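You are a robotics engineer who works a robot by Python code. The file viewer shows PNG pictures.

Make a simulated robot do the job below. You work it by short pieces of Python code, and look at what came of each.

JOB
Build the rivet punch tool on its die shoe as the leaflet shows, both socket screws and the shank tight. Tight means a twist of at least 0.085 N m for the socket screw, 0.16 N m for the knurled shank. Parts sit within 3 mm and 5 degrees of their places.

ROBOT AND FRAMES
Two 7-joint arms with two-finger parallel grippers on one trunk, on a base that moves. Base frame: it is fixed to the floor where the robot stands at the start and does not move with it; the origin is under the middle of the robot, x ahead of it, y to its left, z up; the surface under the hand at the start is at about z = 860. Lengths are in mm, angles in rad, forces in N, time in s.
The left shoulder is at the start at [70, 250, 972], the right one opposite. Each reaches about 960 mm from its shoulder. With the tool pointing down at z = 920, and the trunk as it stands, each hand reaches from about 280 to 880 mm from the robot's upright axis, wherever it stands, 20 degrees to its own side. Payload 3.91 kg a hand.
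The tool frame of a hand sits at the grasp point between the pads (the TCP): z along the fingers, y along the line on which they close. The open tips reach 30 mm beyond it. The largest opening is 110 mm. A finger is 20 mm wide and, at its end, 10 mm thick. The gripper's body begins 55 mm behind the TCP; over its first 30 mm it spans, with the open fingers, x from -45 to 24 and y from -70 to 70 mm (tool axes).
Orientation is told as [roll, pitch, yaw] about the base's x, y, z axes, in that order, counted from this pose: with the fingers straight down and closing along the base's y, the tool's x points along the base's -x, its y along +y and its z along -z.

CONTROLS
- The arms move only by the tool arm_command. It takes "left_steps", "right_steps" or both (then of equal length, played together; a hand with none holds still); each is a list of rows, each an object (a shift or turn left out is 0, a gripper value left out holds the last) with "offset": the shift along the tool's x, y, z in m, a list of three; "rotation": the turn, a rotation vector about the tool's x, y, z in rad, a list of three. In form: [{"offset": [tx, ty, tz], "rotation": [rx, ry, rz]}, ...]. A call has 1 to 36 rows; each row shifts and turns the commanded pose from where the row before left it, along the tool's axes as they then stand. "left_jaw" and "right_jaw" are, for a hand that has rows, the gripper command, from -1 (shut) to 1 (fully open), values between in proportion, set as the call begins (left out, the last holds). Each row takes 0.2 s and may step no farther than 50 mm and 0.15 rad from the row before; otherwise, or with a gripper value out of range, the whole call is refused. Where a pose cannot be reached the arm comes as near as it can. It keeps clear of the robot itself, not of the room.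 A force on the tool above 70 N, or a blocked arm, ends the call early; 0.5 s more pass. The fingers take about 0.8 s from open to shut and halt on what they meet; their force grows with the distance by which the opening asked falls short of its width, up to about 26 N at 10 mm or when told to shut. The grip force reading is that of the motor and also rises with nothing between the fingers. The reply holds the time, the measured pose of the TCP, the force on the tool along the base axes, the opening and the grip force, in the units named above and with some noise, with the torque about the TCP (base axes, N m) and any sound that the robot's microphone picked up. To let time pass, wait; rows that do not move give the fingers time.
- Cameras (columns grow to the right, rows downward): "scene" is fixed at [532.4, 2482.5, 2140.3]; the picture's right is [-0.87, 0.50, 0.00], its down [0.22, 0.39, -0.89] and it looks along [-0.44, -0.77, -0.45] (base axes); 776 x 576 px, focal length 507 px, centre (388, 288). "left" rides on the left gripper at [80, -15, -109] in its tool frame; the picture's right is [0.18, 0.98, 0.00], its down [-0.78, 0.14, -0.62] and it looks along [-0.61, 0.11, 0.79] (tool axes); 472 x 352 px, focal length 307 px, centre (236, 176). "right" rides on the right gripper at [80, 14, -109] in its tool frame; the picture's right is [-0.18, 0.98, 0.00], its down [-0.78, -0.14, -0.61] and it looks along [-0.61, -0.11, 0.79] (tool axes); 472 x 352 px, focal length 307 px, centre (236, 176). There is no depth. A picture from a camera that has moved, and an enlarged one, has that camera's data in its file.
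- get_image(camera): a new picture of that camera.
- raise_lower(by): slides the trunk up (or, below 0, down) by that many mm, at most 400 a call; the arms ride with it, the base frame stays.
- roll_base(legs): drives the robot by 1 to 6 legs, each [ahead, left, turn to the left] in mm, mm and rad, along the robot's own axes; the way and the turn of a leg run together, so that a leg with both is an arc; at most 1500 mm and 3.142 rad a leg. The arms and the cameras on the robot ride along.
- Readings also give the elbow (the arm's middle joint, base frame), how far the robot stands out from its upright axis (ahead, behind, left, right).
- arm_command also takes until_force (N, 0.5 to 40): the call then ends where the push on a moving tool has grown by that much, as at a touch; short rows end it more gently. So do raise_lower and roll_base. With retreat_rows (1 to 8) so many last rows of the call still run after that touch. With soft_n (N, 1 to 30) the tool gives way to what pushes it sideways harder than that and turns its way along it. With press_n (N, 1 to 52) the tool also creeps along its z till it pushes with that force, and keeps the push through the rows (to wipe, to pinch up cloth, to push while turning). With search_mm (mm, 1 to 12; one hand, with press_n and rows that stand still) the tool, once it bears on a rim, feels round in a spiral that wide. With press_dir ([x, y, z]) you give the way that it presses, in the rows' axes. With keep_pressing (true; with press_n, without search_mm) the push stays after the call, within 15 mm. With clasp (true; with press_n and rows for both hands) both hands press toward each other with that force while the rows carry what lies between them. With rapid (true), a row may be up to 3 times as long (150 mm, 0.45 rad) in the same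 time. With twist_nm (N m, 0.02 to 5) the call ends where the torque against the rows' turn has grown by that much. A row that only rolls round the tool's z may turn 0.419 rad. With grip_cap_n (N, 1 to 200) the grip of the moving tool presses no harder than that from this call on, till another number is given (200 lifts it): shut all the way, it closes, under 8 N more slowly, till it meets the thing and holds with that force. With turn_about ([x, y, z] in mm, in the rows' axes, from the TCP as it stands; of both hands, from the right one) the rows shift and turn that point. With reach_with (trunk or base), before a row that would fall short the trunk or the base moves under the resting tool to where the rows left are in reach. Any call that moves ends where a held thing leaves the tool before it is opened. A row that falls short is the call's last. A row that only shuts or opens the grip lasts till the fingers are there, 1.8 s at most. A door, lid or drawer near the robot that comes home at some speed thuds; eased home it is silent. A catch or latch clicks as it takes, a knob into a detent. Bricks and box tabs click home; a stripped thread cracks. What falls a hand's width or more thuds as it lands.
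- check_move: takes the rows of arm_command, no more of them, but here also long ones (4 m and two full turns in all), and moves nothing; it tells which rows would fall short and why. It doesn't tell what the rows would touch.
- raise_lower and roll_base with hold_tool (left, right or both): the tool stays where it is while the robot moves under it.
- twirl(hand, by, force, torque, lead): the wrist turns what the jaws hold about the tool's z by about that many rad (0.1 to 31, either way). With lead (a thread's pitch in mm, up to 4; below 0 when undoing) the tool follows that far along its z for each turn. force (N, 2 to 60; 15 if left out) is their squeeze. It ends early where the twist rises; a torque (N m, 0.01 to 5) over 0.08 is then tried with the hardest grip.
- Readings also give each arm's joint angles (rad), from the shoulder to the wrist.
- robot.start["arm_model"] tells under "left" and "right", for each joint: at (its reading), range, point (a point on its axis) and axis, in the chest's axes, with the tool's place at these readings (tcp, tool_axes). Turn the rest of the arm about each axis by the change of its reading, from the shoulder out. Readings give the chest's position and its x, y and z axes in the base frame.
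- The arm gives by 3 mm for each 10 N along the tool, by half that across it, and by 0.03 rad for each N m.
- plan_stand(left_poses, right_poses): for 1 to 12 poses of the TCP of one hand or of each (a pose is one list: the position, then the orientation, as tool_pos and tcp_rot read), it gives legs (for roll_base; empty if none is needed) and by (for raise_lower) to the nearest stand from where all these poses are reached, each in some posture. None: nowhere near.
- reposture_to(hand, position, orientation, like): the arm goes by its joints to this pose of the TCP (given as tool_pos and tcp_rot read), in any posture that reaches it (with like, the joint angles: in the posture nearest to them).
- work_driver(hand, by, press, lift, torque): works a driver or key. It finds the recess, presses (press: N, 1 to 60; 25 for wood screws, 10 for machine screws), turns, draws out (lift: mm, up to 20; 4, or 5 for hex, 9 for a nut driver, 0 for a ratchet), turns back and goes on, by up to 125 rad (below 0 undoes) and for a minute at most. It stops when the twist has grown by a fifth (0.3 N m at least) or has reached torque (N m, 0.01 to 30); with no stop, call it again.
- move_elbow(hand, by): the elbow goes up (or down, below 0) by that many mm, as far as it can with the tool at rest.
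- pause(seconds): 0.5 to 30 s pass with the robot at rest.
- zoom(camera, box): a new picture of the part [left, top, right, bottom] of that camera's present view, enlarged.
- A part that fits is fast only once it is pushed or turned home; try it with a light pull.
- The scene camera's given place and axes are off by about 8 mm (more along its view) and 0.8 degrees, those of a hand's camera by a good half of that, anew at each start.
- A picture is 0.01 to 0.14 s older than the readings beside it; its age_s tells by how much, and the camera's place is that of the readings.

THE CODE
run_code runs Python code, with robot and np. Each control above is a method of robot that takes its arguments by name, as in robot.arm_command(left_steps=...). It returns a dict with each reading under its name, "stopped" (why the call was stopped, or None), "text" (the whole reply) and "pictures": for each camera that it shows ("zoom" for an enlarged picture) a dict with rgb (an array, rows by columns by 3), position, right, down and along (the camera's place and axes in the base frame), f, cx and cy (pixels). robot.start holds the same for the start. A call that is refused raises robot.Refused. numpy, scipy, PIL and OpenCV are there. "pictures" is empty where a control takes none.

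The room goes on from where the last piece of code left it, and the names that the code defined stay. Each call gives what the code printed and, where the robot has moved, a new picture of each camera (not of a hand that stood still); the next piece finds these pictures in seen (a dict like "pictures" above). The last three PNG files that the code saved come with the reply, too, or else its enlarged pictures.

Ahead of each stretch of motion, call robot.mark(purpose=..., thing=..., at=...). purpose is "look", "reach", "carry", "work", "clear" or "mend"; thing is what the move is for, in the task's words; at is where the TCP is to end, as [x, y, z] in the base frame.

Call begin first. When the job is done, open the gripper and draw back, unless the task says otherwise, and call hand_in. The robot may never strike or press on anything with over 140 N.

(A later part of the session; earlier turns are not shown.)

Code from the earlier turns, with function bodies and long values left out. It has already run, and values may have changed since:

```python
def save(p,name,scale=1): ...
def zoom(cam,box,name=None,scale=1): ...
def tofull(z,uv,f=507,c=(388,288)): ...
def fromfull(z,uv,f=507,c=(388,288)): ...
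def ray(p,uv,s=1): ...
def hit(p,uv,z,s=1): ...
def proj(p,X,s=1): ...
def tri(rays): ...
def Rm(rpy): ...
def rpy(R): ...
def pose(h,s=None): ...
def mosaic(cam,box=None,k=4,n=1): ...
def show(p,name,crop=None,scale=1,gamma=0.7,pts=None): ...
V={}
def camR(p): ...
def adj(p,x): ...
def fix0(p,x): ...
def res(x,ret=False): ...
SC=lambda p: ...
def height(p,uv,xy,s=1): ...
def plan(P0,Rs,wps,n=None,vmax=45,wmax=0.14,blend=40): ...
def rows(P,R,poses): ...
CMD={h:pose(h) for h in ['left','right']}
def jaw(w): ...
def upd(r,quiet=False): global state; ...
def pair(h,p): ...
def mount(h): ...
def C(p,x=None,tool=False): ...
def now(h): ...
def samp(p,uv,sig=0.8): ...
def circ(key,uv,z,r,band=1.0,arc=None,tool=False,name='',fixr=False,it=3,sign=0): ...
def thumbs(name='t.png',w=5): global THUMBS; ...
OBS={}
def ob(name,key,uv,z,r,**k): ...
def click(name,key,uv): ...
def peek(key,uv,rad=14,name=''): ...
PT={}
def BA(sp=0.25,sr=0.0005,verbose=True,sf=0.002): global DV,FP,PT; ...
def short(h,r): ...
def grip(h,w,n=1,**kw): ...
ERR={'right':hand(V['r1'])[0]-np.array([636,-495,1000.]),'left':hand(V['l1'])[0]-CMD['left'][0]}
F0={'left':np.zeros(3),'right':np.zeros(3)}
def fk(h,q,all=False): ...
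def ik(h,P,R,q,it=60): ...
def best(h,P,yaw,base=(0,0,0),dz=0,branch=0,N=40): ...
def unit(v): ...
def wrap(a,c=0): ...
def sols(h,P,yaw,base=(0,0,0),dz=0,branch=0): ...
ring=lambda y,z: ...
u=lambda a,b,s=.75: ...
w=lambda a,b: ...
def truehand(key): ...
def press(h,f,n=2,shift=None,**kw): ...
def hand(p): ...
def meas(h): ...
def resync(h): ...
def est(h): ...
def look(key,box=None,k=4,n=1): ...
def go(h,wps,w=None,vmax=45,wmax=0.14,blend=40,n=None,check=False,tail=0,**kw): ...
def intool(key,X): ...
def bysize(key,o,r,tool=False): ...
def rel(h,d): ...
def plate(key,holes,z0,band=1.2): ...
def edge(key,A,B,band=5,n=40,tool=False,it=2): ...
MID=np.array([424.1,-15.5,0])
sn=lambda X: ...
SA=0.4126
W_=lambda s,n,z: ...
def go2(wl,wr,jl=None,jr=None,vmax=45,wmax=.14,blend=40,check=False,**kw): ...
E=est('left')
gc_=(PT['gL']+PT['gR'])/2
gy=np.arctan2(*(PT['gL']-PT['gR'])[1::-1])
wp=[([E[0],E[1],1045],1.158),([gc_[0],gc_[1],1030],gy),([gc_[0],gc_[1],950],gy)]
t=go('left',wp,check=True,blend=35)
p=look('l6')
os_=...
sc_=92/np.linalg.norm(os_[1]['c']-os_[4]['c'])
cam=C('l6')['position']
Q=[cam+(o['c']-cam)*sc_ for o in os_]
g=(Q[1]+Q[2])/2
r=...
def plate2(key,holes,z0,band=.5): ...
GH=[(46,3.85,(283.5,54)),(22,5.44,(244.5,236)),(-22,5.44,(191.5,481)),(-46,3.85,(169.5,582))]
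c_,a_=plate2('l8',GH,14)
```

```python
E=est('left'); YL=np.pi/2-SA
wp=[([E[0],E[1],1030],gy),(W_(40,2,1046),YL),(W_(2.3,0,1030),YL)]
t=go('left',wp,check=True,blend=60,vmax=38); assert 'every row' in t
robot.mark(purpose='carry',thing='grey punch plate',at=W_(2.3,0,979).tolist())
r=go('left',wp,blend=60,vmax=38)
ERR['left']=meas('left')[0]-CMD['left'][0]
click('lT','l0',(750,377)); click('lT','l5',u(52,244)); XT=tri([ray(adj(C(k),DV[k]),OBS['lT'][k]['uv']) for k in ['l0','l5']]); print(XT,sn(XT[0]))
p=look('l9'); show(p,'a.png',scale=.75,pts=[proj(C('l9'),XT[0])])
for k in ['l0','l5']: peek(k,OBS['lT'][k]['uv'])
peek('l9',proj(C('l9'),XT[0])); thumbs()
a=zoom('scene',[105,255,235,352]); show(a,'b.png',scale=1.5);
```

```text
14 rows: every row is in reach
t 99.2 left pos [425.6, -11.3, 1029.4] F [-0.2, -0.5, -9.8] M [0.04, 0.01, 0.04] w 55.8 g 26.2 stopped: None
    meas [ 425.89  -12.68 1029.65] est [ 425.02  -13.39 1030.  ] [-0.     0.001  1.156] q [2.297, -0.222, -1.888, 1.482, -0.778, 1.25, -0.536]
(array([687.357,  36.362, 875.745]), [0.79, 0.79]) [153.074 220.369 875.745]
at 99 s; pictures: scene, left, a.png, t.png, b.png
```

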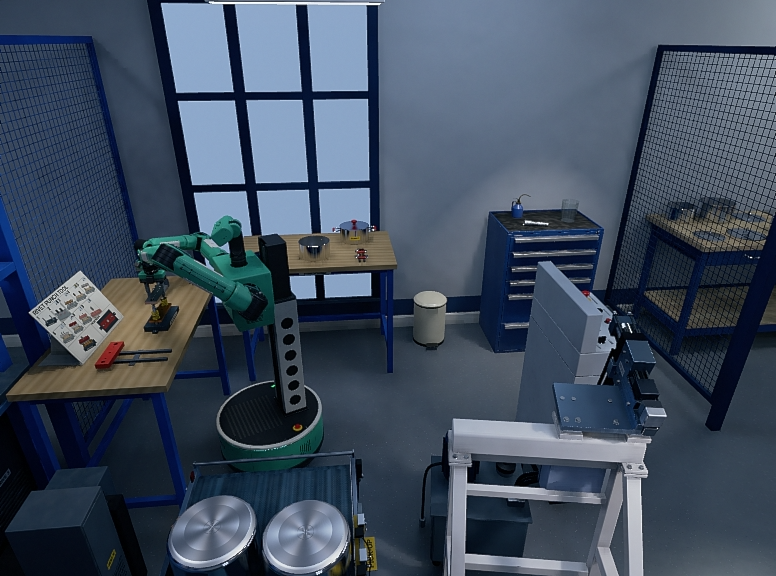

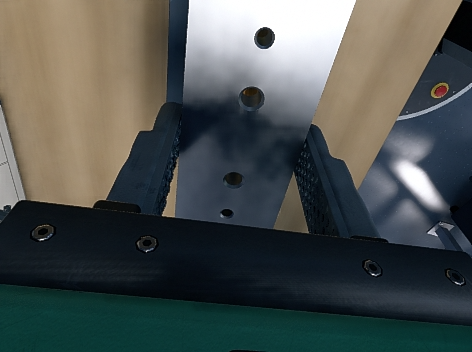

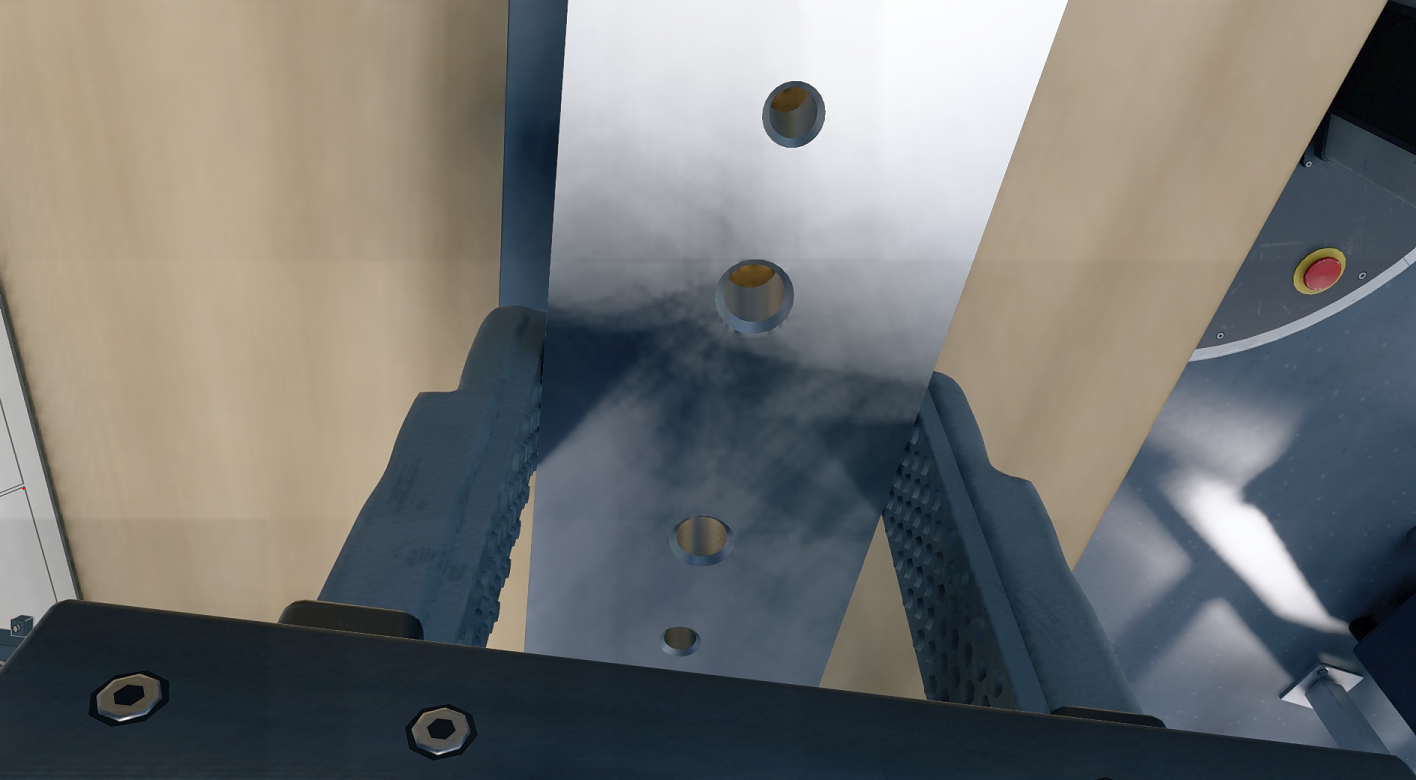

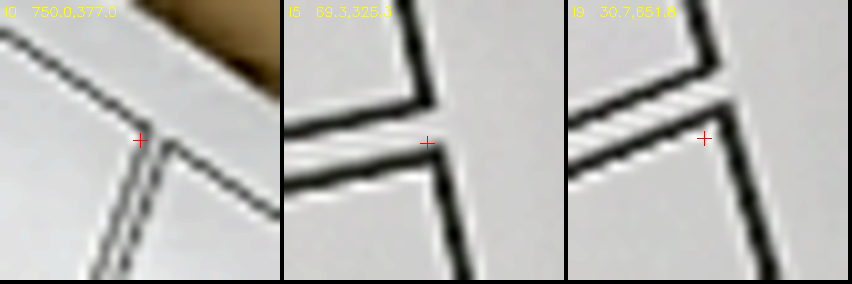

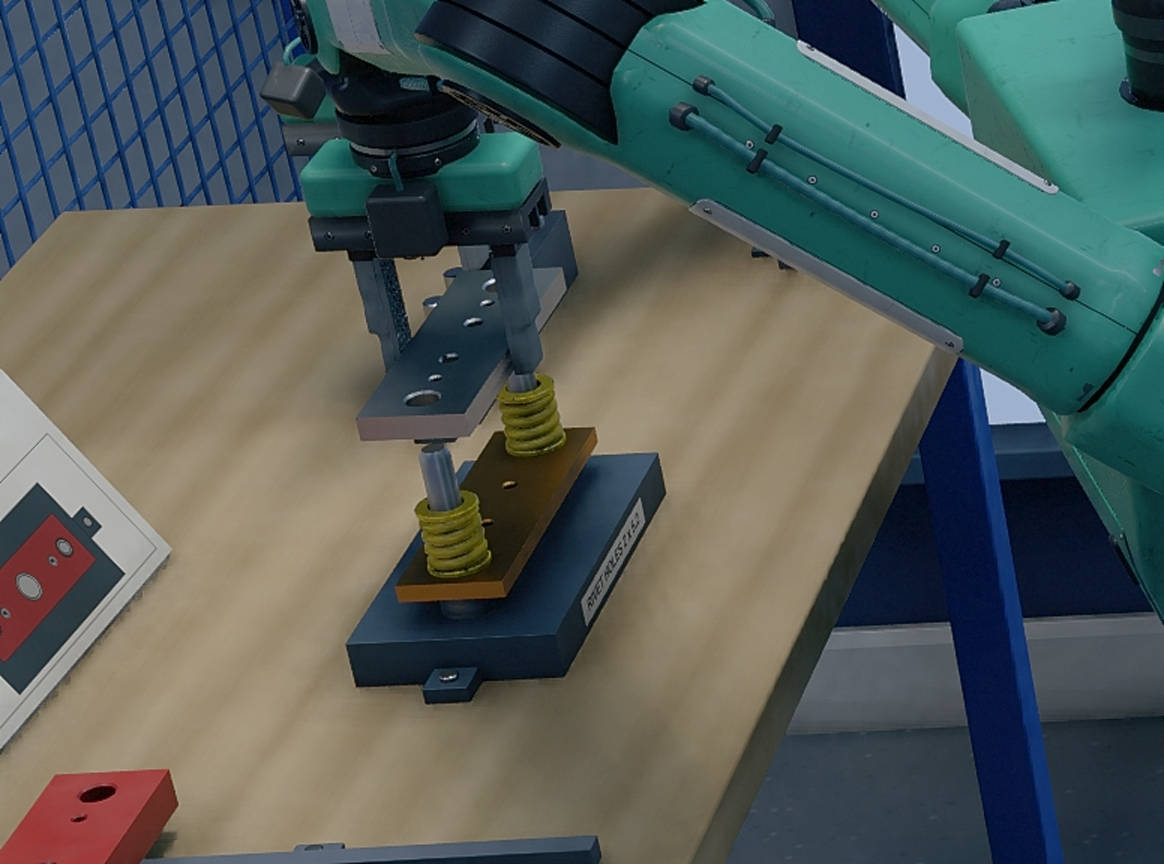

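```python
click('lT','l0',(751.7,376.7)); click('lT','l5',(69.9,323.6))
XT=tri([ray(adj(C(k),DV[k]),OBS['lT'][k]['uv']) for k in ['l0','l5']]); print(XT,sn(XT[0]))
o_,d_=ray(adj(C('l5'),DV['l5']),OBS['lT']['l5']['uv']); XT=o_+d_*((XT[0]-o_)@d_)
def locate(key,uvT):
    A,B,m=edge(key,W_(-25,55,889),W_(40,55,889),band=3.5); a,b=sn(A),sn(B); sl=(a[1]-b[1])/(a[0]-b[0]); n0=a[1]-sl*a[0]
    H=sn(V[key]['hand'][0]); print('reading',H,'edge says n err',54.9-n0,'slope',sl,m)
    if uvT is not None: print('mark says err',sn(XT)-sn(hit(C(key),uvT,XT[2])))
locate('l9',(32.1,646.7))
plate('l9',[(48.5,3.85),(24.5,5.44),(-19.5,5.44)],11.5,band=.5); thumbs()
```

```text
(array([687.699,  36.856, 874.613]), [0.14, 0.14]) [153.664 220.483 874.613]
reading [   3.305    0.505 1029.652] edge says n err -1.1977059471512277 slope -0.0006212957799578195 0.017
mark says err [ 1.563 -0.008  0.   ]
l9  c [48.574  0.122 11.5  ] r 3.84 mad 0.000
l9  c [24.57   0.141 11.5  ] r 5.45 mad 0.010
l9  c [-19.361   0.166  11.5  ] r 5.45 mad 0.019
plate centre in tool [ 0.048  0.168 11.614] angle -0.0006495290774845674 radii [np.float64(3.84), np.float64(5.46), np.float64(5.45)]
at 99 s; pictures: t.png
```

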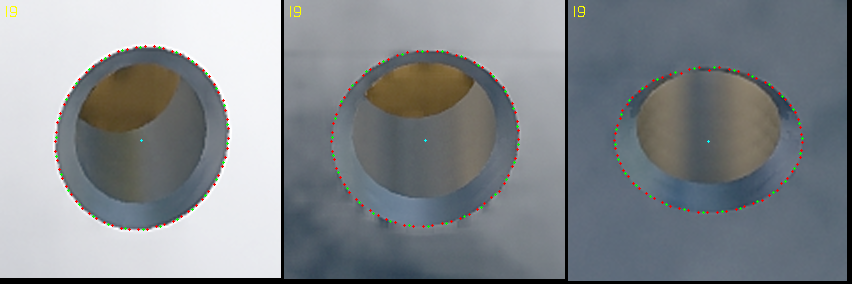

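```python
ERR['left']=W_(4.0,-.8,1029.3)-CMD['left'][0]; F0['left']=np.array([0,0,-9.8])
r=go('left',[(W_(2.3,.15,1021),YL+.001),(W_(2.3,.15,972),YL+.001)],vmax=5,blend=3,until_force=9)
print('F s,n',sn(np.array(r['left_force'])+MID),'meas',sn(meas('left')[0]))
```

```text
t 102.4 left pos [424.5, -15.0, 979.8] F [-1.2, 2.8, -9.6] M [-0.03, 0.07, 0.02] w 55.8 g 25.7 stopped: stopped in row 14 (left hand): the force on the tool changed by as much as was asked; the commanded pose now lies on the row's line, as far along as the tool got
    ["stopped in row 14 (left hand): the force on the tool changed by as much as was asked; the commanded pose now lies on the row's line, as far along as the tool got"]
    meas [425.35 -15.12 980.01] est [425.16 -13.45 979.99] [ 0.006 -0.003  1.157] q [2.239, -0.255, -1.943, 1.51, -0.824, 1.168, -0.508]
F s,n [ 2.084 -2.222 -9.6  ] meas [  0.847   0.999 980.011]
at 102 s; pictures: scene, left
```

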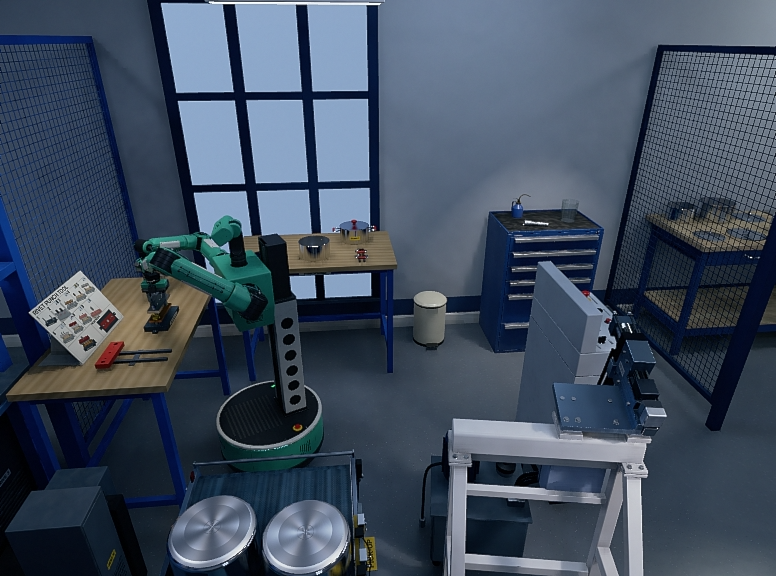

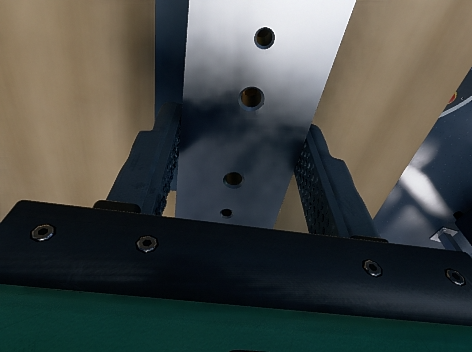

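```python
a=zoom('scene',[105,255,235,352]); show(a,'b.png',crop=[180,150,500,500],scale=3)
p=look('r28',[160,40,320,240],6)
ob('p1','r28',(490,471),935.5,6,band=.5); ob('p2','r28',(552,800),935.5,6,band=.5)
ob('p1','r0b',(817/2,254/2),935.5,6,band=.8); ob('p2','r0b',(690/2,220/2),935.5,6,band=.8)
circ('r28',(488,352),908.3,5.4,band=.4,arc=(70,290),name='p1 hole'); circ('r28',(545,663),908.3,5.4,band=.4,arc=(70,290),name='p2 hole')
circ('r28',(488,420),925.5,7,band=.8,arc=(100,260),name='p1 head bottom',fixr=True)
ob('s1','r28',(595,982),922.5,4.2,band=.5,arc=(-85,85)); ob('s1','r0b',(546/2,173/2),922.5,4.2,band=.8,arc=(-85,85))
ob('s2','r0b',(432/2,142/2),922.5,4.2,band=.8,arc=(-85,85))
ob('sk','r0b',(293/2,126/2),950,12,band=1.5)
click('rk1','r28',(249.5,154)); click('rk2','r28',(647,79))
BA(sp=1.0,sr=.0015,verbose=['p1','p2','s1','rk1','rk2','gL','gR','rR','rc']); print(DV['r28'])
thumbs()
```

```text
r28 p1 c [ 424.235 -267.344  935.5  ] r 5.94 mad 0.014
r28 p2 c [ 408.389 -303.649  935.5  ] r 5.97 mad 0.012
r0b p1 c [ 423.922 -266.067  935.5  ] r 6.16 mad 0.058
r0b p2 c [ 407.884 -302.676  935.5  ] r 6.15 mad 0.032
r28 p1 hole c [ 424.125 -267.51   908.3  ] r 5.30 mad 0.008
r28 p2 hole c [ 408.252 -303.895  908.3  ] r 5.30 mad 0.009
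r28 p1 head bottom c [ 424.205 -267.386  925.5  ] r 7.00 mad 0.018
r28 s1 c [ 392.651 -339.796  922.5  ] r 4.71 mad 0.013
r0b s1 c [ 391.994 -339.078  922.5  ] r 2.91 mad 0.056
r0b s2 c [ 378.239 -371.182  922.5  ] r 2.85 mad 0.094
r0b sk c [ 360.13  -412.331  950.   ] r 11.21 mad 0.031
cost 25.9 finger [ 9.647  0.639 27.516] [0.054 0.114 1.587]
right [ 3.503 -1.188 -2.384  0.589 -1.45   2.248  0.165] sd [1.3 1.8 1.2 0.4 0.2 1.6 1.7]
left [-0.252 -4.425  8.684 -3.59  -0.697  1.102 -0.238] sd [1.6 2.3 1.3 0.4 0.3 1.6 1.7]
fing [0.15, 0.12, 0.08, 0.2, 0.04, 0.04, 0.07, 0.04, 0.03, 0.08, 0.14, 0.11, 0.13, 0.03]
gL [603.18 342.31 889.57] {'l0': 0.7, 'l1': 0.02, 'l6': 0.06}
gR [546.98 214.15 889.79] {'l0': 0.21, 'l2': 0.02}
rR [643.71 172.59 897.23] {'l0': 0.06, 'l5': 0.04}
rc [681.84 329.58 897.89] {'l0': 0.21, 'l1': 0.11}
rk1 [ 415.38 -235.74  907.34] {'r7': 0.11, 'r0': 0.24, 'r28': 0.05}
rk2 [ 451.75 -251.36  907.69] {'r7': 0.01, 'r0': 0.07, 'r28': 0.03}
p1 [ 423.89 -266.48  934.69] {'r28': 0.05, 'r0b': 0.11}
p2 [ 407.91 -303.05  934.47] {'r28': 0.03, 'r0b': 0.07}
s1 [ 392.04 -339.48  921.28] {'r28': 0.02, 'r0b': 0.03}
[ 0.    -0.    -0.    -0.159  0.977 -0.332]
at 102 s; pictures: b.png, t.png
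```

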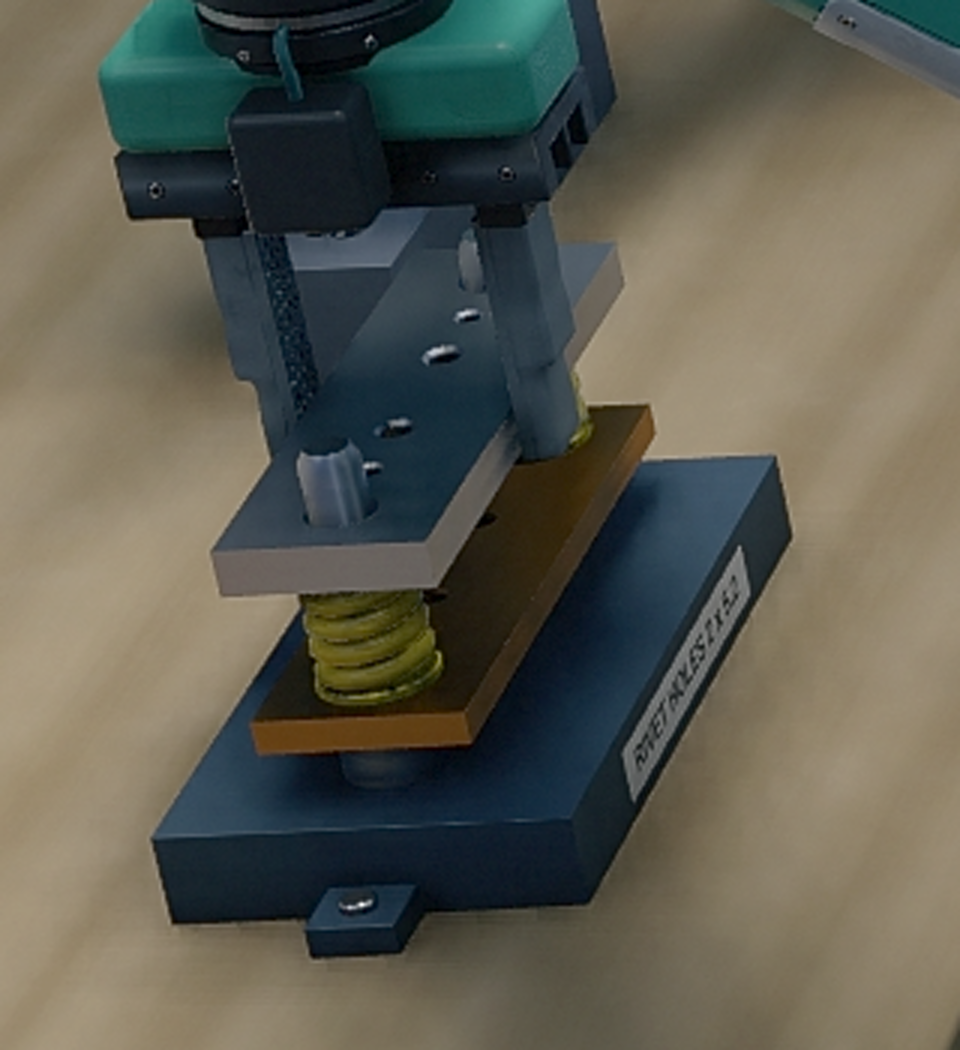

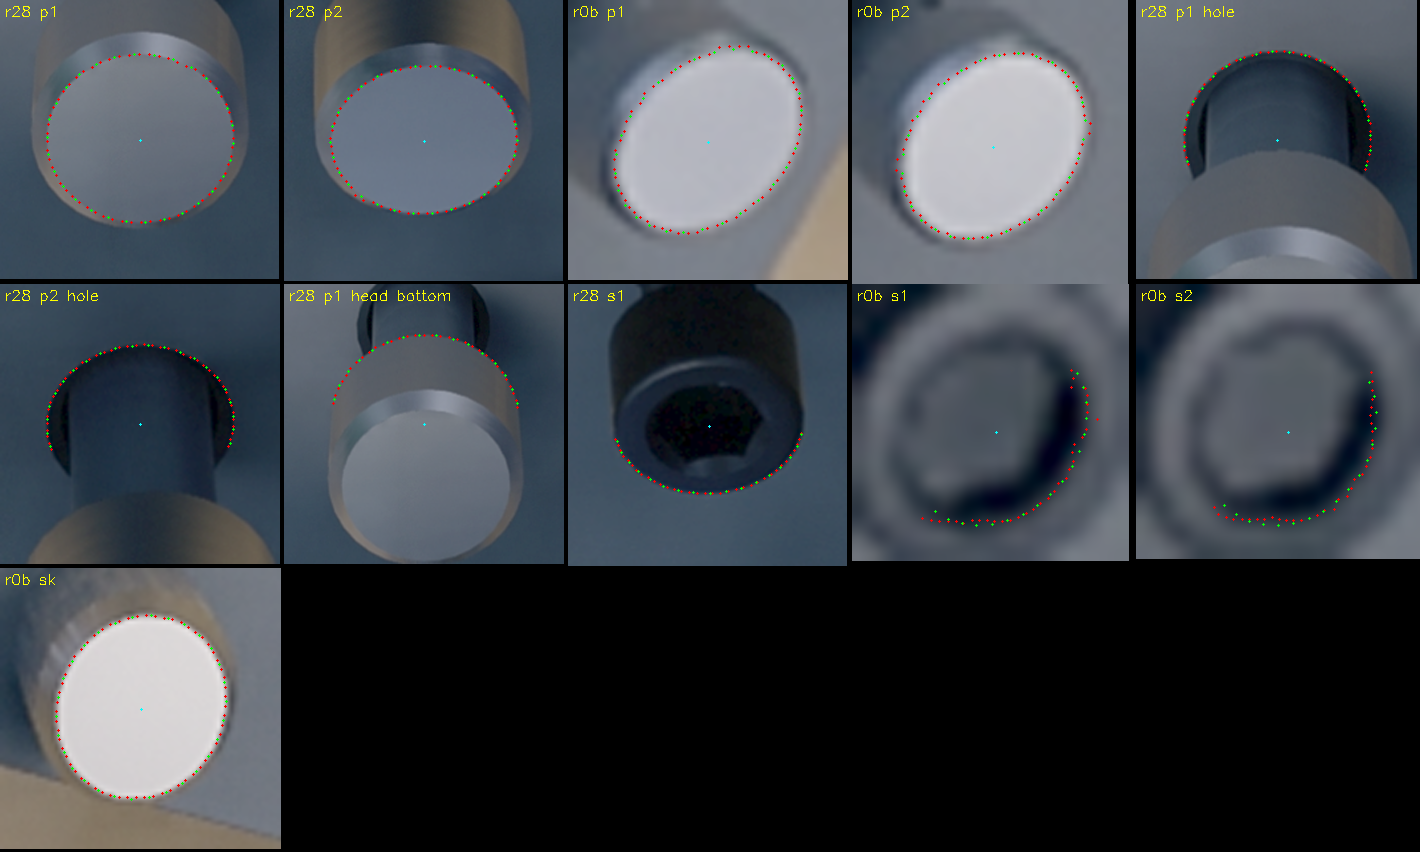

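```python
F0['left']=np.zeros(3); E=est('left'); c=PT['p1']-DV['r28'][3:]
wl=[([E[0],E[1],1045],YL),(W_(329.6,125.5,1035),YL),(W_(329.6,125.5,955),YL)]
wr=[([c[0],c[1],970],-1.983)]
t=go2(wl,wr,check=True,blend=35); assert 'every row' in t
robot.mark(purpose='clear',thing='grey punch plate',at=W_(329.6,125.5,955).tolist())
grip('left',78)
robot.mark(purpose='reach',thing='first punch',at=[c[0],c[1],954.5])
go2(wl,wr,jr=32,blend=35)
BX=[180,85,298,173]
def findtop(key,z,r,search=4,tool=True,arc=None,sign=0):
    """coarse-to-fine search for a level circle near the tool axis"""
    p=C(key,tool=True); a0=np.arctan2(-p['position'][1],-p['position'][0]); an=a0+np.radians(np.arange(0,360,6) if arc is None else np.arange(arc[0],arc[1],4)); D=np.stack([np.cos(an),np.sin(an),0*an],1)
    g=np.arange(-search,search+.01,.15); G=np.stack(np.meshgrid(g,g,[z]),-1).reshape(-1,3); best=(-1,)
    for rr_ in r*np.array([.975,1,1.025]):
        d=samp(V[key],proj(p,G[:,None]+D*(rr_+.17)))-samp(V[key],proj(p,G[:,None]+D*(rr_-.17)))
        s=np.sqrt(np.linalg.norm(d,axis=-1) if sign==0 else np.clip(sign*d.sum(-1),0,None)).mean(1); i=s.argmax()
        if s[i]>best[0]: best=(s[i],G[i],rr_)
    o=circ(key,best[1],z,best[2],band=.45,tool=True,arc=arc,sign=sign); o['size']=bysize(key,o,r,tool=True); print('   by size',o['size']); return o
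look('r29',BX,4); o=findtop('r29',est('right')[2]-935,5.97); thumbs()
```

```text
13 rows: every row is in reach
t 103.0 left pos [425.7, -16.3, 979.7] F [-0.1, 0.2, -0.1] M [0.02, 0.0, 0.03] w 77.8 g 0.0 stopped: None
t 106.0 left pos [670.6, 235.5, 954.1] F [-0.7, 0.1, -0.4] M [0.01, -0.01, 0.02] w 77.8 g 0.0 stopped: None
    meas [670.92 234.91 954.25] est [671.02 235.27 954.47] [ 0.001 -0.001  1.158] q [2.03, 0.187, -2.131, 1.299, -0.991, 1.29, -1.086]
t 106.0 right pos [423.1, -267.5, 970.8] F [-1.0, 0.3, 0.4] M [-0.03, 0.02, 0.0] w 31.8 g 0.0 stopped: None
    meas [ 423.05 -267.16  971.12] est [ 423.8  -267.38  970.28] [-0.006  0.002 -1.985] q [1.7, 1.52, -1.44, 2.094, -1.431, 1.792, -0.565]
r29  c [-0.476  0.706 35.28 ] r 5.96 mad 0.024
   by size [-0.624  0.684 35.539]
at 106 s; pictures: scene, right, left, t.png
```

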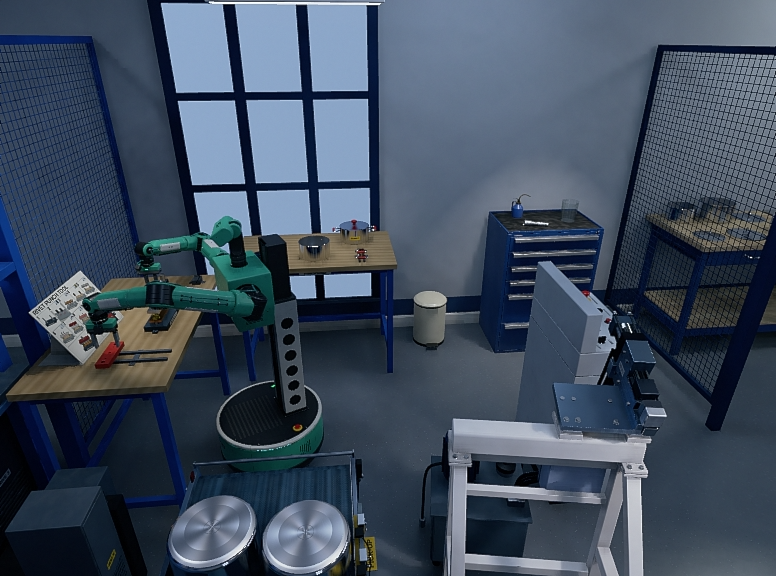

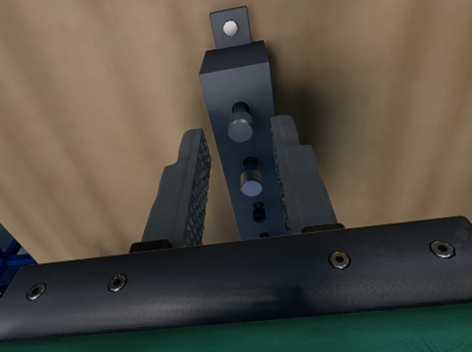

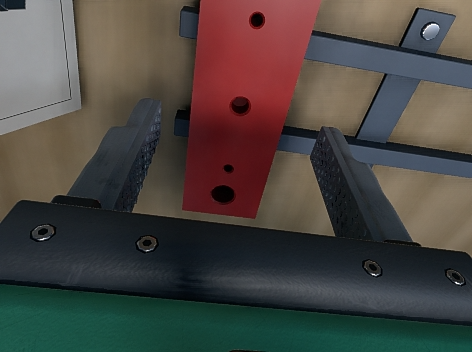

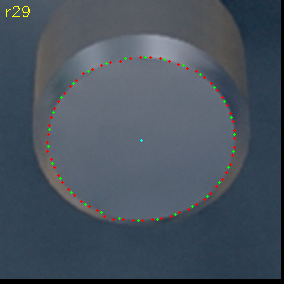

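```python
T_=rel('right',[-.5,.6,35.5-19.0])
r=go('right',[(T_,-1.983)],vmax=10,until_force=5)
BX2=[180,100,298,188]
look('r30',BX2,4); o=findtop('r30',19.3,5.97)
if not r['stopped'] and np.linalg.norm(o['size'][:2])<1.6:
    r=grip('right',0); look('r31',[180,85,298,173],4); o=findtop('r31',o['size'][2],5.97); show(V['r31'],'a.png',scale=2)
thumbs()
```

```text
t 107.1 right pos [422.2, -267.8, 956.8] F [-0.1, 0.5, 0.0] M [0.01, -0.02, 0.0] w 31.8 g 0.1 stopped: None
    meas [ 422.58 -267.67  956.54] est [ 423.76 -267.98  954.47] [-0.006  0.002 -1.984] q [1.672, 1.531, -1.454, 2.103, -1.454, 1.756, -0.572]
r30  c [ 1.183  0.744 19.3  ] r 5.94 mad 0.016
   by size [ 0.84   0.69  19.844]
t 107.7 right pos [423.7, -267.6, 954.7] F [-0.4, -0.8, -0.4] M [0.0, 0.0, 0.0] w 12.5 g 26.1 stopped: None
r31  c [-0.338 -0.006 19.844] r 5.97 mad 0.016
   by size [-0.34  -0.007 19.847]
at 108 s; pictures: scene, right, a.png, t.png
```

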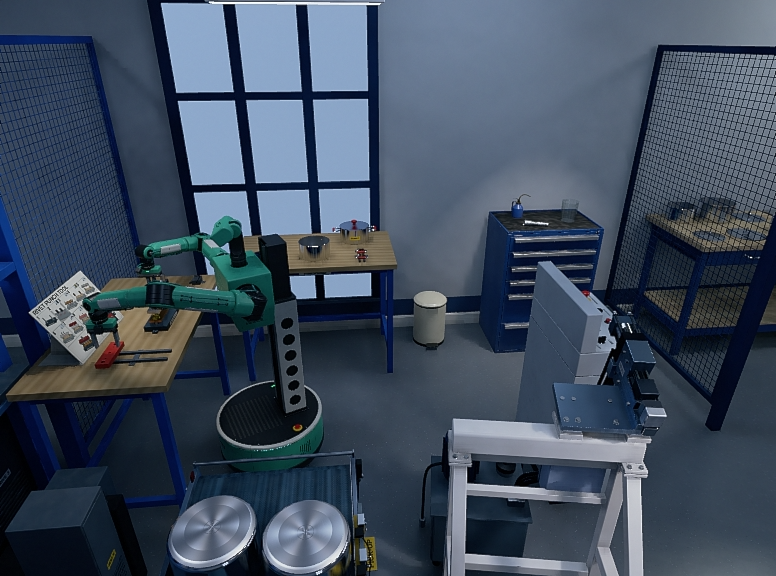

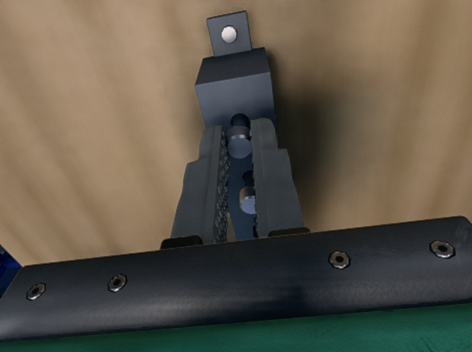

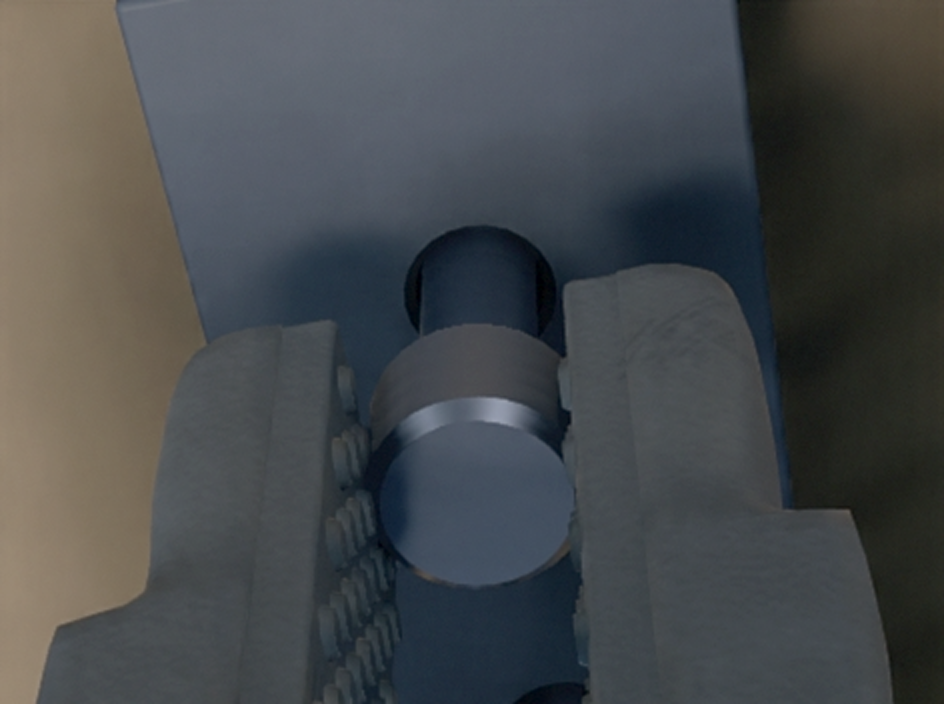

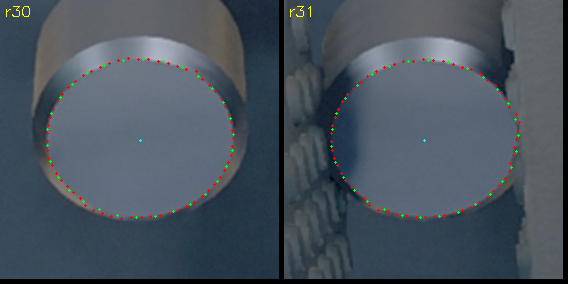

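```python
def carry(h,lift,wps,lv=14,blend=40,vmax=42,check=False,**kw):
    """gentle straight lift flowing into a path"""
    P0,R0_=CMD[h]; n=int(np.ceil(lift/lv))+1; w_=np.r_[.4,np.ones(n-1)]; zs=np.cumsum(w_)/w_.sum()*lift
    ps=[(P0+[0,0,z],R0_) for z in zs]; ps+=plan(*ps[-1],[(np.array(p,float)-ERR[h],o) for p,o in wps],vmax=vmax,blend=blend)
    rw=rows(P0,R0_,ps); t=robot.check_move(**{h+'_steps':rw})['text']; assert 'every row' in t,t
    r=upd(robot.arm_command(**{h+'_steps':rw},**kw),True); short(h,r); P,R=meas(h)
    if r['stopped']: resync(h)
    else: CMD[h]=ps[-1]; ERR[h]=ERR[h]+.7*(P-est(h))
    print('    meas',P.round(2),'est',est(h).round(2),rpy(R).round(4),'q',r.get(h+'_joint angles')); return r
E=est('right'); YR=-np.pi/2-SA
robot.mark(purpose='carry',thing='first punch',at=W_(22,0,998).tolist())
carry('right',54,[([E[0],E[1],1098],YR),(W_(0,8,1098),YR),(W_(21.7,0,1075),YR)],blend=60)
p=look('r32',[170,0,310,170],6); show(p,'a.png',pts=[proj(C('r32'),np.array([W_(s_,0,968) for s_ in (45.7,21.7,-22.3)]))])
a=zoom('scene',[105,245,235,342]); show(a,'b.png',crop=[180,100,500,500],scale=2.5);
```

```text
t 111.5 right pos [432.9, 3.2, 1076.8] F [0.2, 0.3, -0.3] M [0.06, 0.0, 0.01] w 12.5 g 26.3 stopped: None
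    meas [ 432.92    3.53 1077.18] est [ 432.88    3.78 1076.52] [-0.006  0.001 -1.984] q [2.056, 0.862, -1.552, 2.119, -1.094, 1.728, 0.141]
at 111 s; pictures: scene, right, a.png, b.png
```

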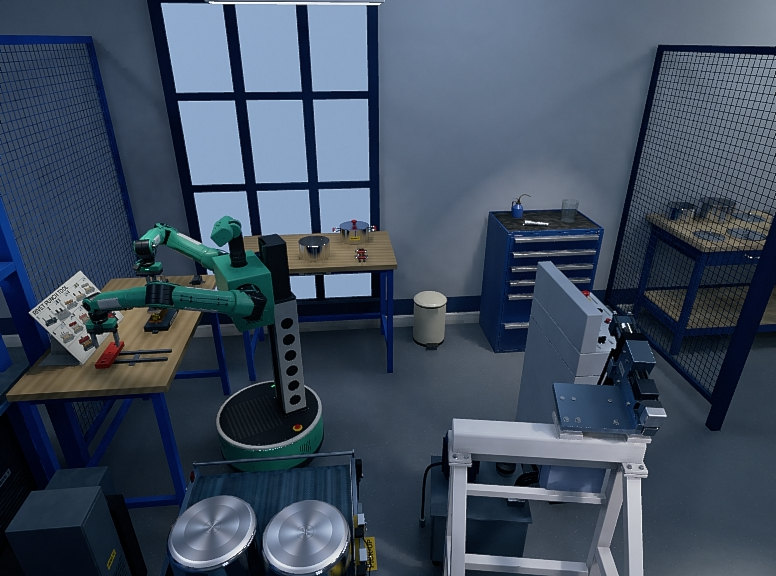

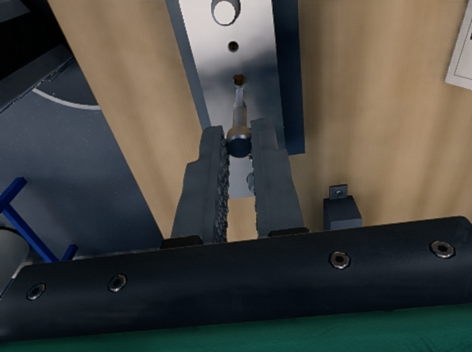

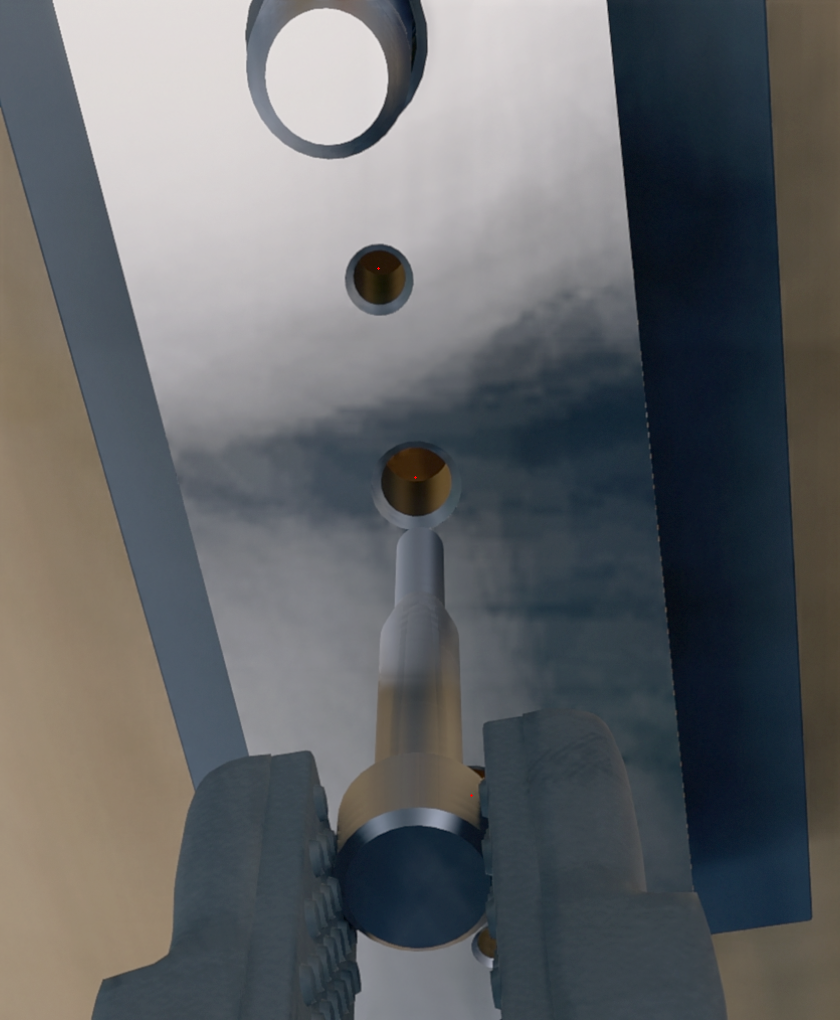

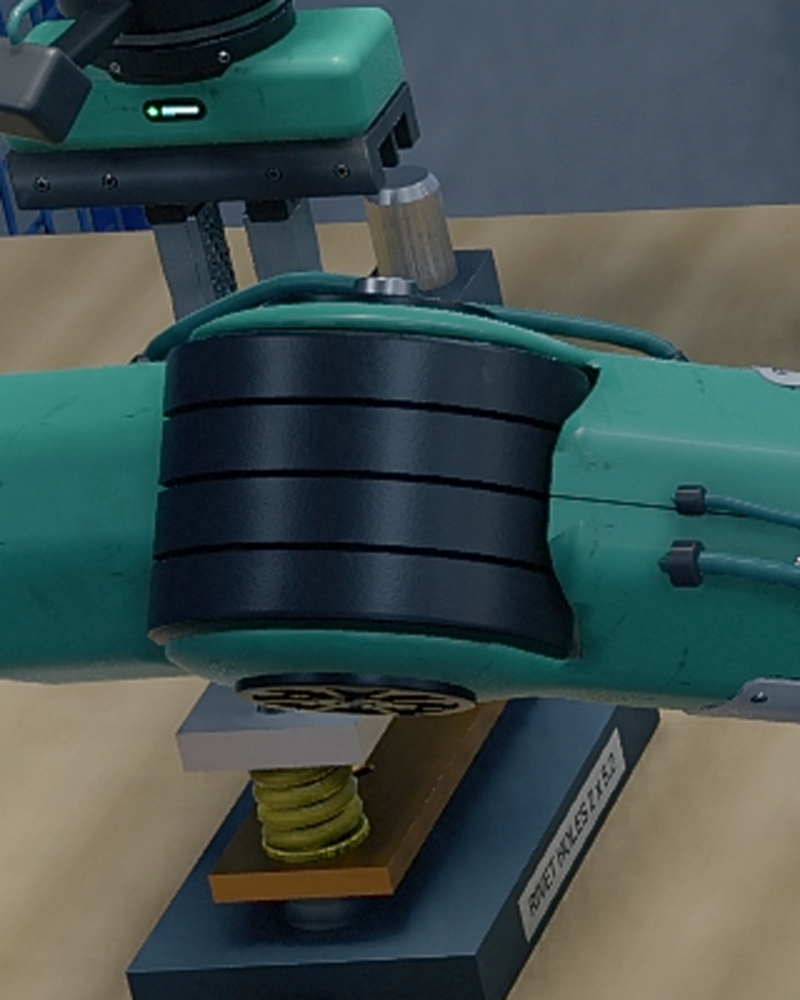

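```python
o0=circ('r32',(326,77),988.4,5.8,band=.5); o1=circ('r32',(379,280),967.8,3.84,band=.4); o2=circ('r32',(416,486),967.8,5.44,band=.4)
print([sn(o['c']).round(2) for o in (o0,o1,o2)])
ct=C('r32',tool=True)
for z_ in (86,88,90,92): print(z_,hit(ct,(420,529),z_)-[2.55,.46,0])
print('hole in tool',intool('r32',o2['c']))
findtop('r32',19.85,5.97)
P,R=hand(V['r32']); tip=R@np.array([0,.1,89]); c=o2['c']-tip*.6; print(c)
r=go('right',[([c[0],c[1],1064],YR),([c[0],c[1],993],YR)],vmax=6,blend=4,until_force=5)
print('F s,n',sn(np.array(r['right_force'])+MID),'meas',sn(meas('right')[0]))
show(look('r33',[180,75,298,163],4),'a.png',scale=2); thumbs()
```

```text
r32  c [451.357  47.685 988.4  ] r 5.83 mad 0.011
r32  c [441.772  25.272 967.8  ] r 3.81 mad 0.008
r32  c [432.232   3.325 967.8  ] r 5.44 mad 0.018
[array([ 68.81,  -0.37, 988.4 ]), array([ 44.44,  -0.16, 967.8 ]), array([ 20.51,  -0.1 , 967.8 ])]
86 [ 0.495  0.744 86.   ]
88 [-0.309  0.621 88.   ]
90 [-1.114  0.499 90.   ]
92 [-1.919  0.376 92.   ]
hole in tool [ -0.812   0.24  108.723]
r32  c [-0.285 -0.008 19.85 ] r 5.93 mad 0.022
   by size [-0.844 -0.098 20.725]
[ 432.445    3.16  1021.199]
t 115.6 right pos [432.4, 3.2, 998.5] F [0.8, -2.5, 1.3] M [-0.09, -0.06, -0.02] w 12.5 g 25.9 stopped: stopped in row 16 (right hand): the force on the tool changed by as much as was asked; the commanded pose now lies on the row's line, as far along as the tool got
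    ["stopped in row 16 (right hand): the force on the tool changed by as much as was asked; the commanded pose now lies on the row's line, as far along as the tool got"]
    meas [432.78   4.04 998.22] est [432.44   3.16 998.23] [-0.005 -0.002 -1.985] q [1.937, 0.888, -1.628, 2.213, -1.25, 1.614, 0.169]
F s,n [-1.969  1.735  1.3  ] meas [ 21.382   0.114 998.223]
at 116 s; pictures: scene, right, a.png, t.png
```

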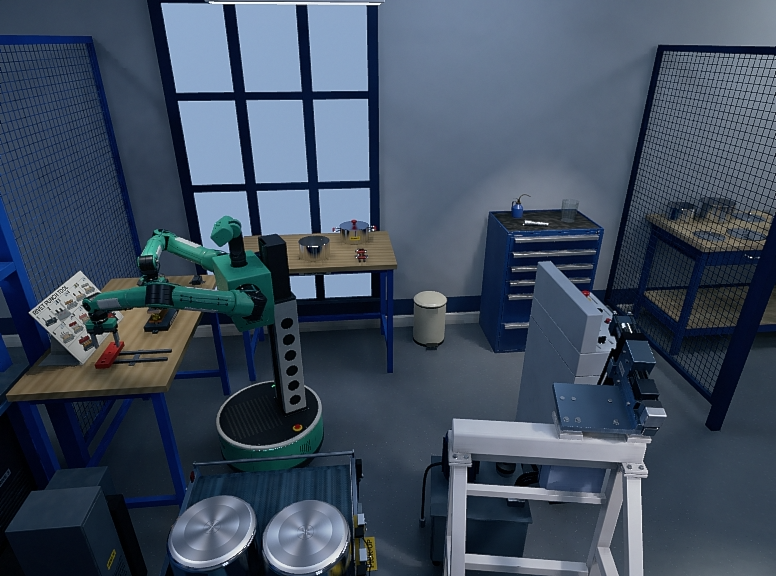

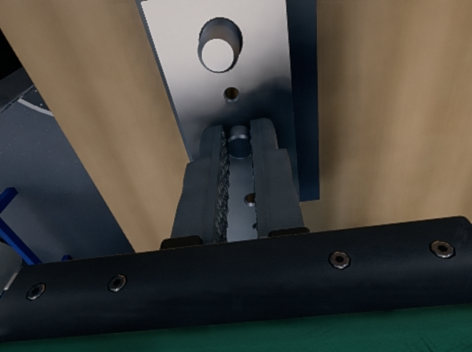

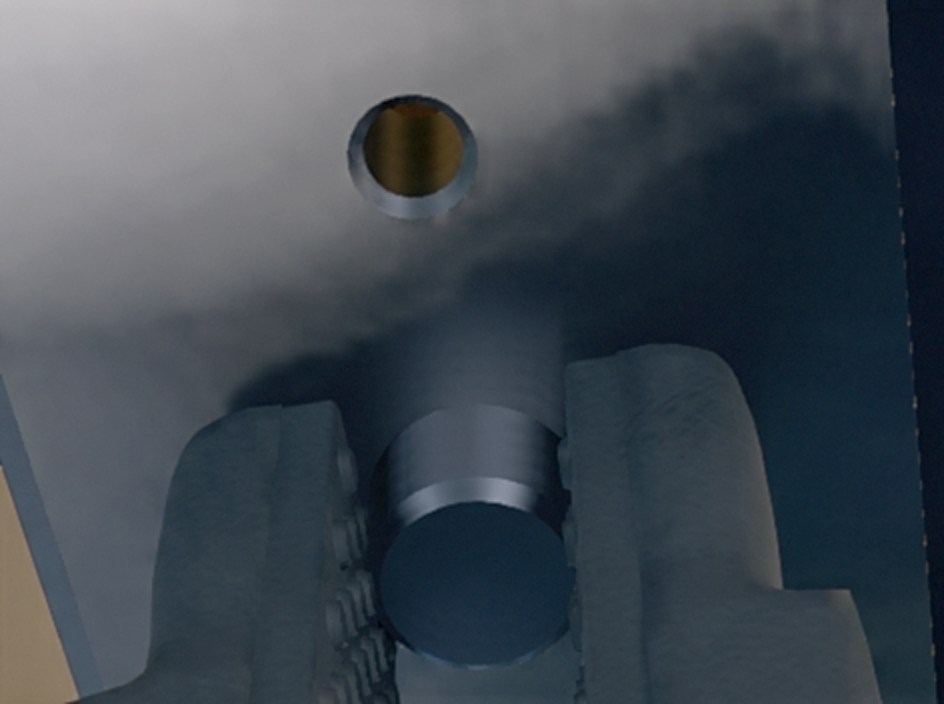

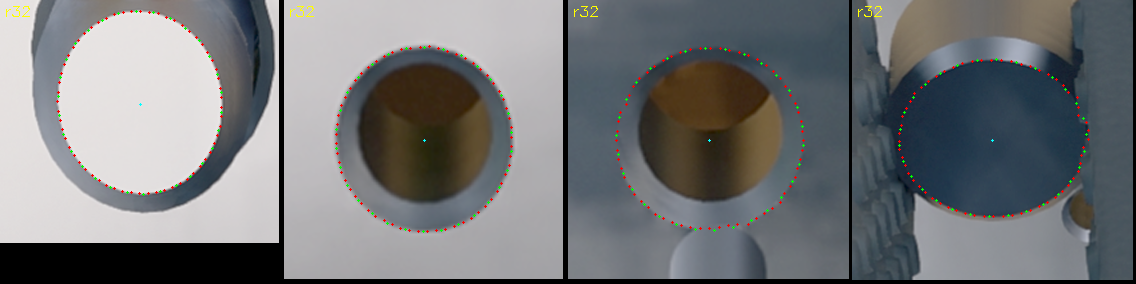

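```python
def pick(keyn,zt,rtop,depth,yaw,arc=None,sign=0,tol=1.6):
    """from the hover: measure, descend, verify, grip. depth = z of the part's top in the tool frame at the grasp"""
    k1,k2,k3=['r%d'%(keyn+i) for i in range(3)]
    look(k1,BX,4); z=est('right')[2]-zt; o=findtop(k1,z,rtop,arc=arc,sign=sign); d=(o['c']+o['size'])/2
    assert abs(o['size'][2]-z)<3.5
    r=go('right',[(rel('right',[d[0],d[1],d[2]-depth+.5]),yaw)],vmax=10,until_force=5)
    look(k2,BX2,4); o=findtop(k2,depth,rtop,arc=arc,sign=sign); d=(o['c']+o['size'])/2
    if not r['stopped'] and np.linalg.norm(d[:2])<tol and abs(o['size'][2]-depth)<3:
        r=grip('right',0); look(k3,BX,4); o=findtop(k3,d[2],rtop,arc=arc,sign=sign); show(V[k3],'a.png',scale=2); return True
    return False
E=est('right'); c=PT['p2']
wp=[([E[0],E[1],1045],YR),([c[0],c[1],1035],YR),([c[0],c[1],972],YR)]
t=go('right',wp,check=True,blend=30); assert 'every row' in t
robot.mark(purpose='clear',thing='first punch',at=[E[0],E[1],1045])
grip('right',32)
robot.mark(purpose='reach',thing='second punch',at=[c[0],c[1],954.5])
go('right',wp,blend=30)
try: ok=pick(34,934.8,5.97,19.5,YR)
finally: thumbs()
```

```text
11 rows: every row is in reach
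t 116.3 right pos [433.4, 5.0, 997.2] F [-0.4, -1.1, -0.9] M [-0.02, -0.01, 0.03] w 31.5 g 0.1 stopped: None
t 119.1 right pos [407.3, -300.5, 969.3] F [0.4, -0.6, 0.7] M [-0.02, 0.02, 0.02] w 31.5 g 0.0 stopped: None
    meas [ 407.41 -299.88  970.35] est [ 407.56 -300.83  970.85] [-0.005 -0.001 -1.986] q [1.84, 1.599, -1.576, 2.077, -1.445, 1.806, -0.663]
r34  c [-3.392  1.173 36.048] r 6.02 mad 0.016
   by size [-2.672  1.275 34.823]
t 120.2 right pos [406.8, -305.5, 953.7] F [0.1, -0.2, -0.4] M [-0.02, 0.01, -0.01] w 31.5 g 0.0 stopped: None
    meas [ 407.09 -304.34  953.32] est [ 407.37 -304.16  954.14] [-0.006  0.    -1.984] q [1.81, 1.614, -1.592, 2.079, -1.471, 1.768, -0.681]
r35  c [ 0.738  0.177 19.5  ] r 6.00 mad 0.017
   by size [ 1.159  0.245 18.835]
t 120.8 right pos [406.6, -305.2, 954.2] F [-0.6, 0.7, -0.1] M [0.0, -0.02, -0.03] w 12.6 g 26.2 stopped: None
r36  c [ 0.942 -0.002 19.168] r 5.98 mad 0.017
   by size [ 1.085  0.021 18.941]
at 121 s; pictures: scene, right, a.png, t.png
```

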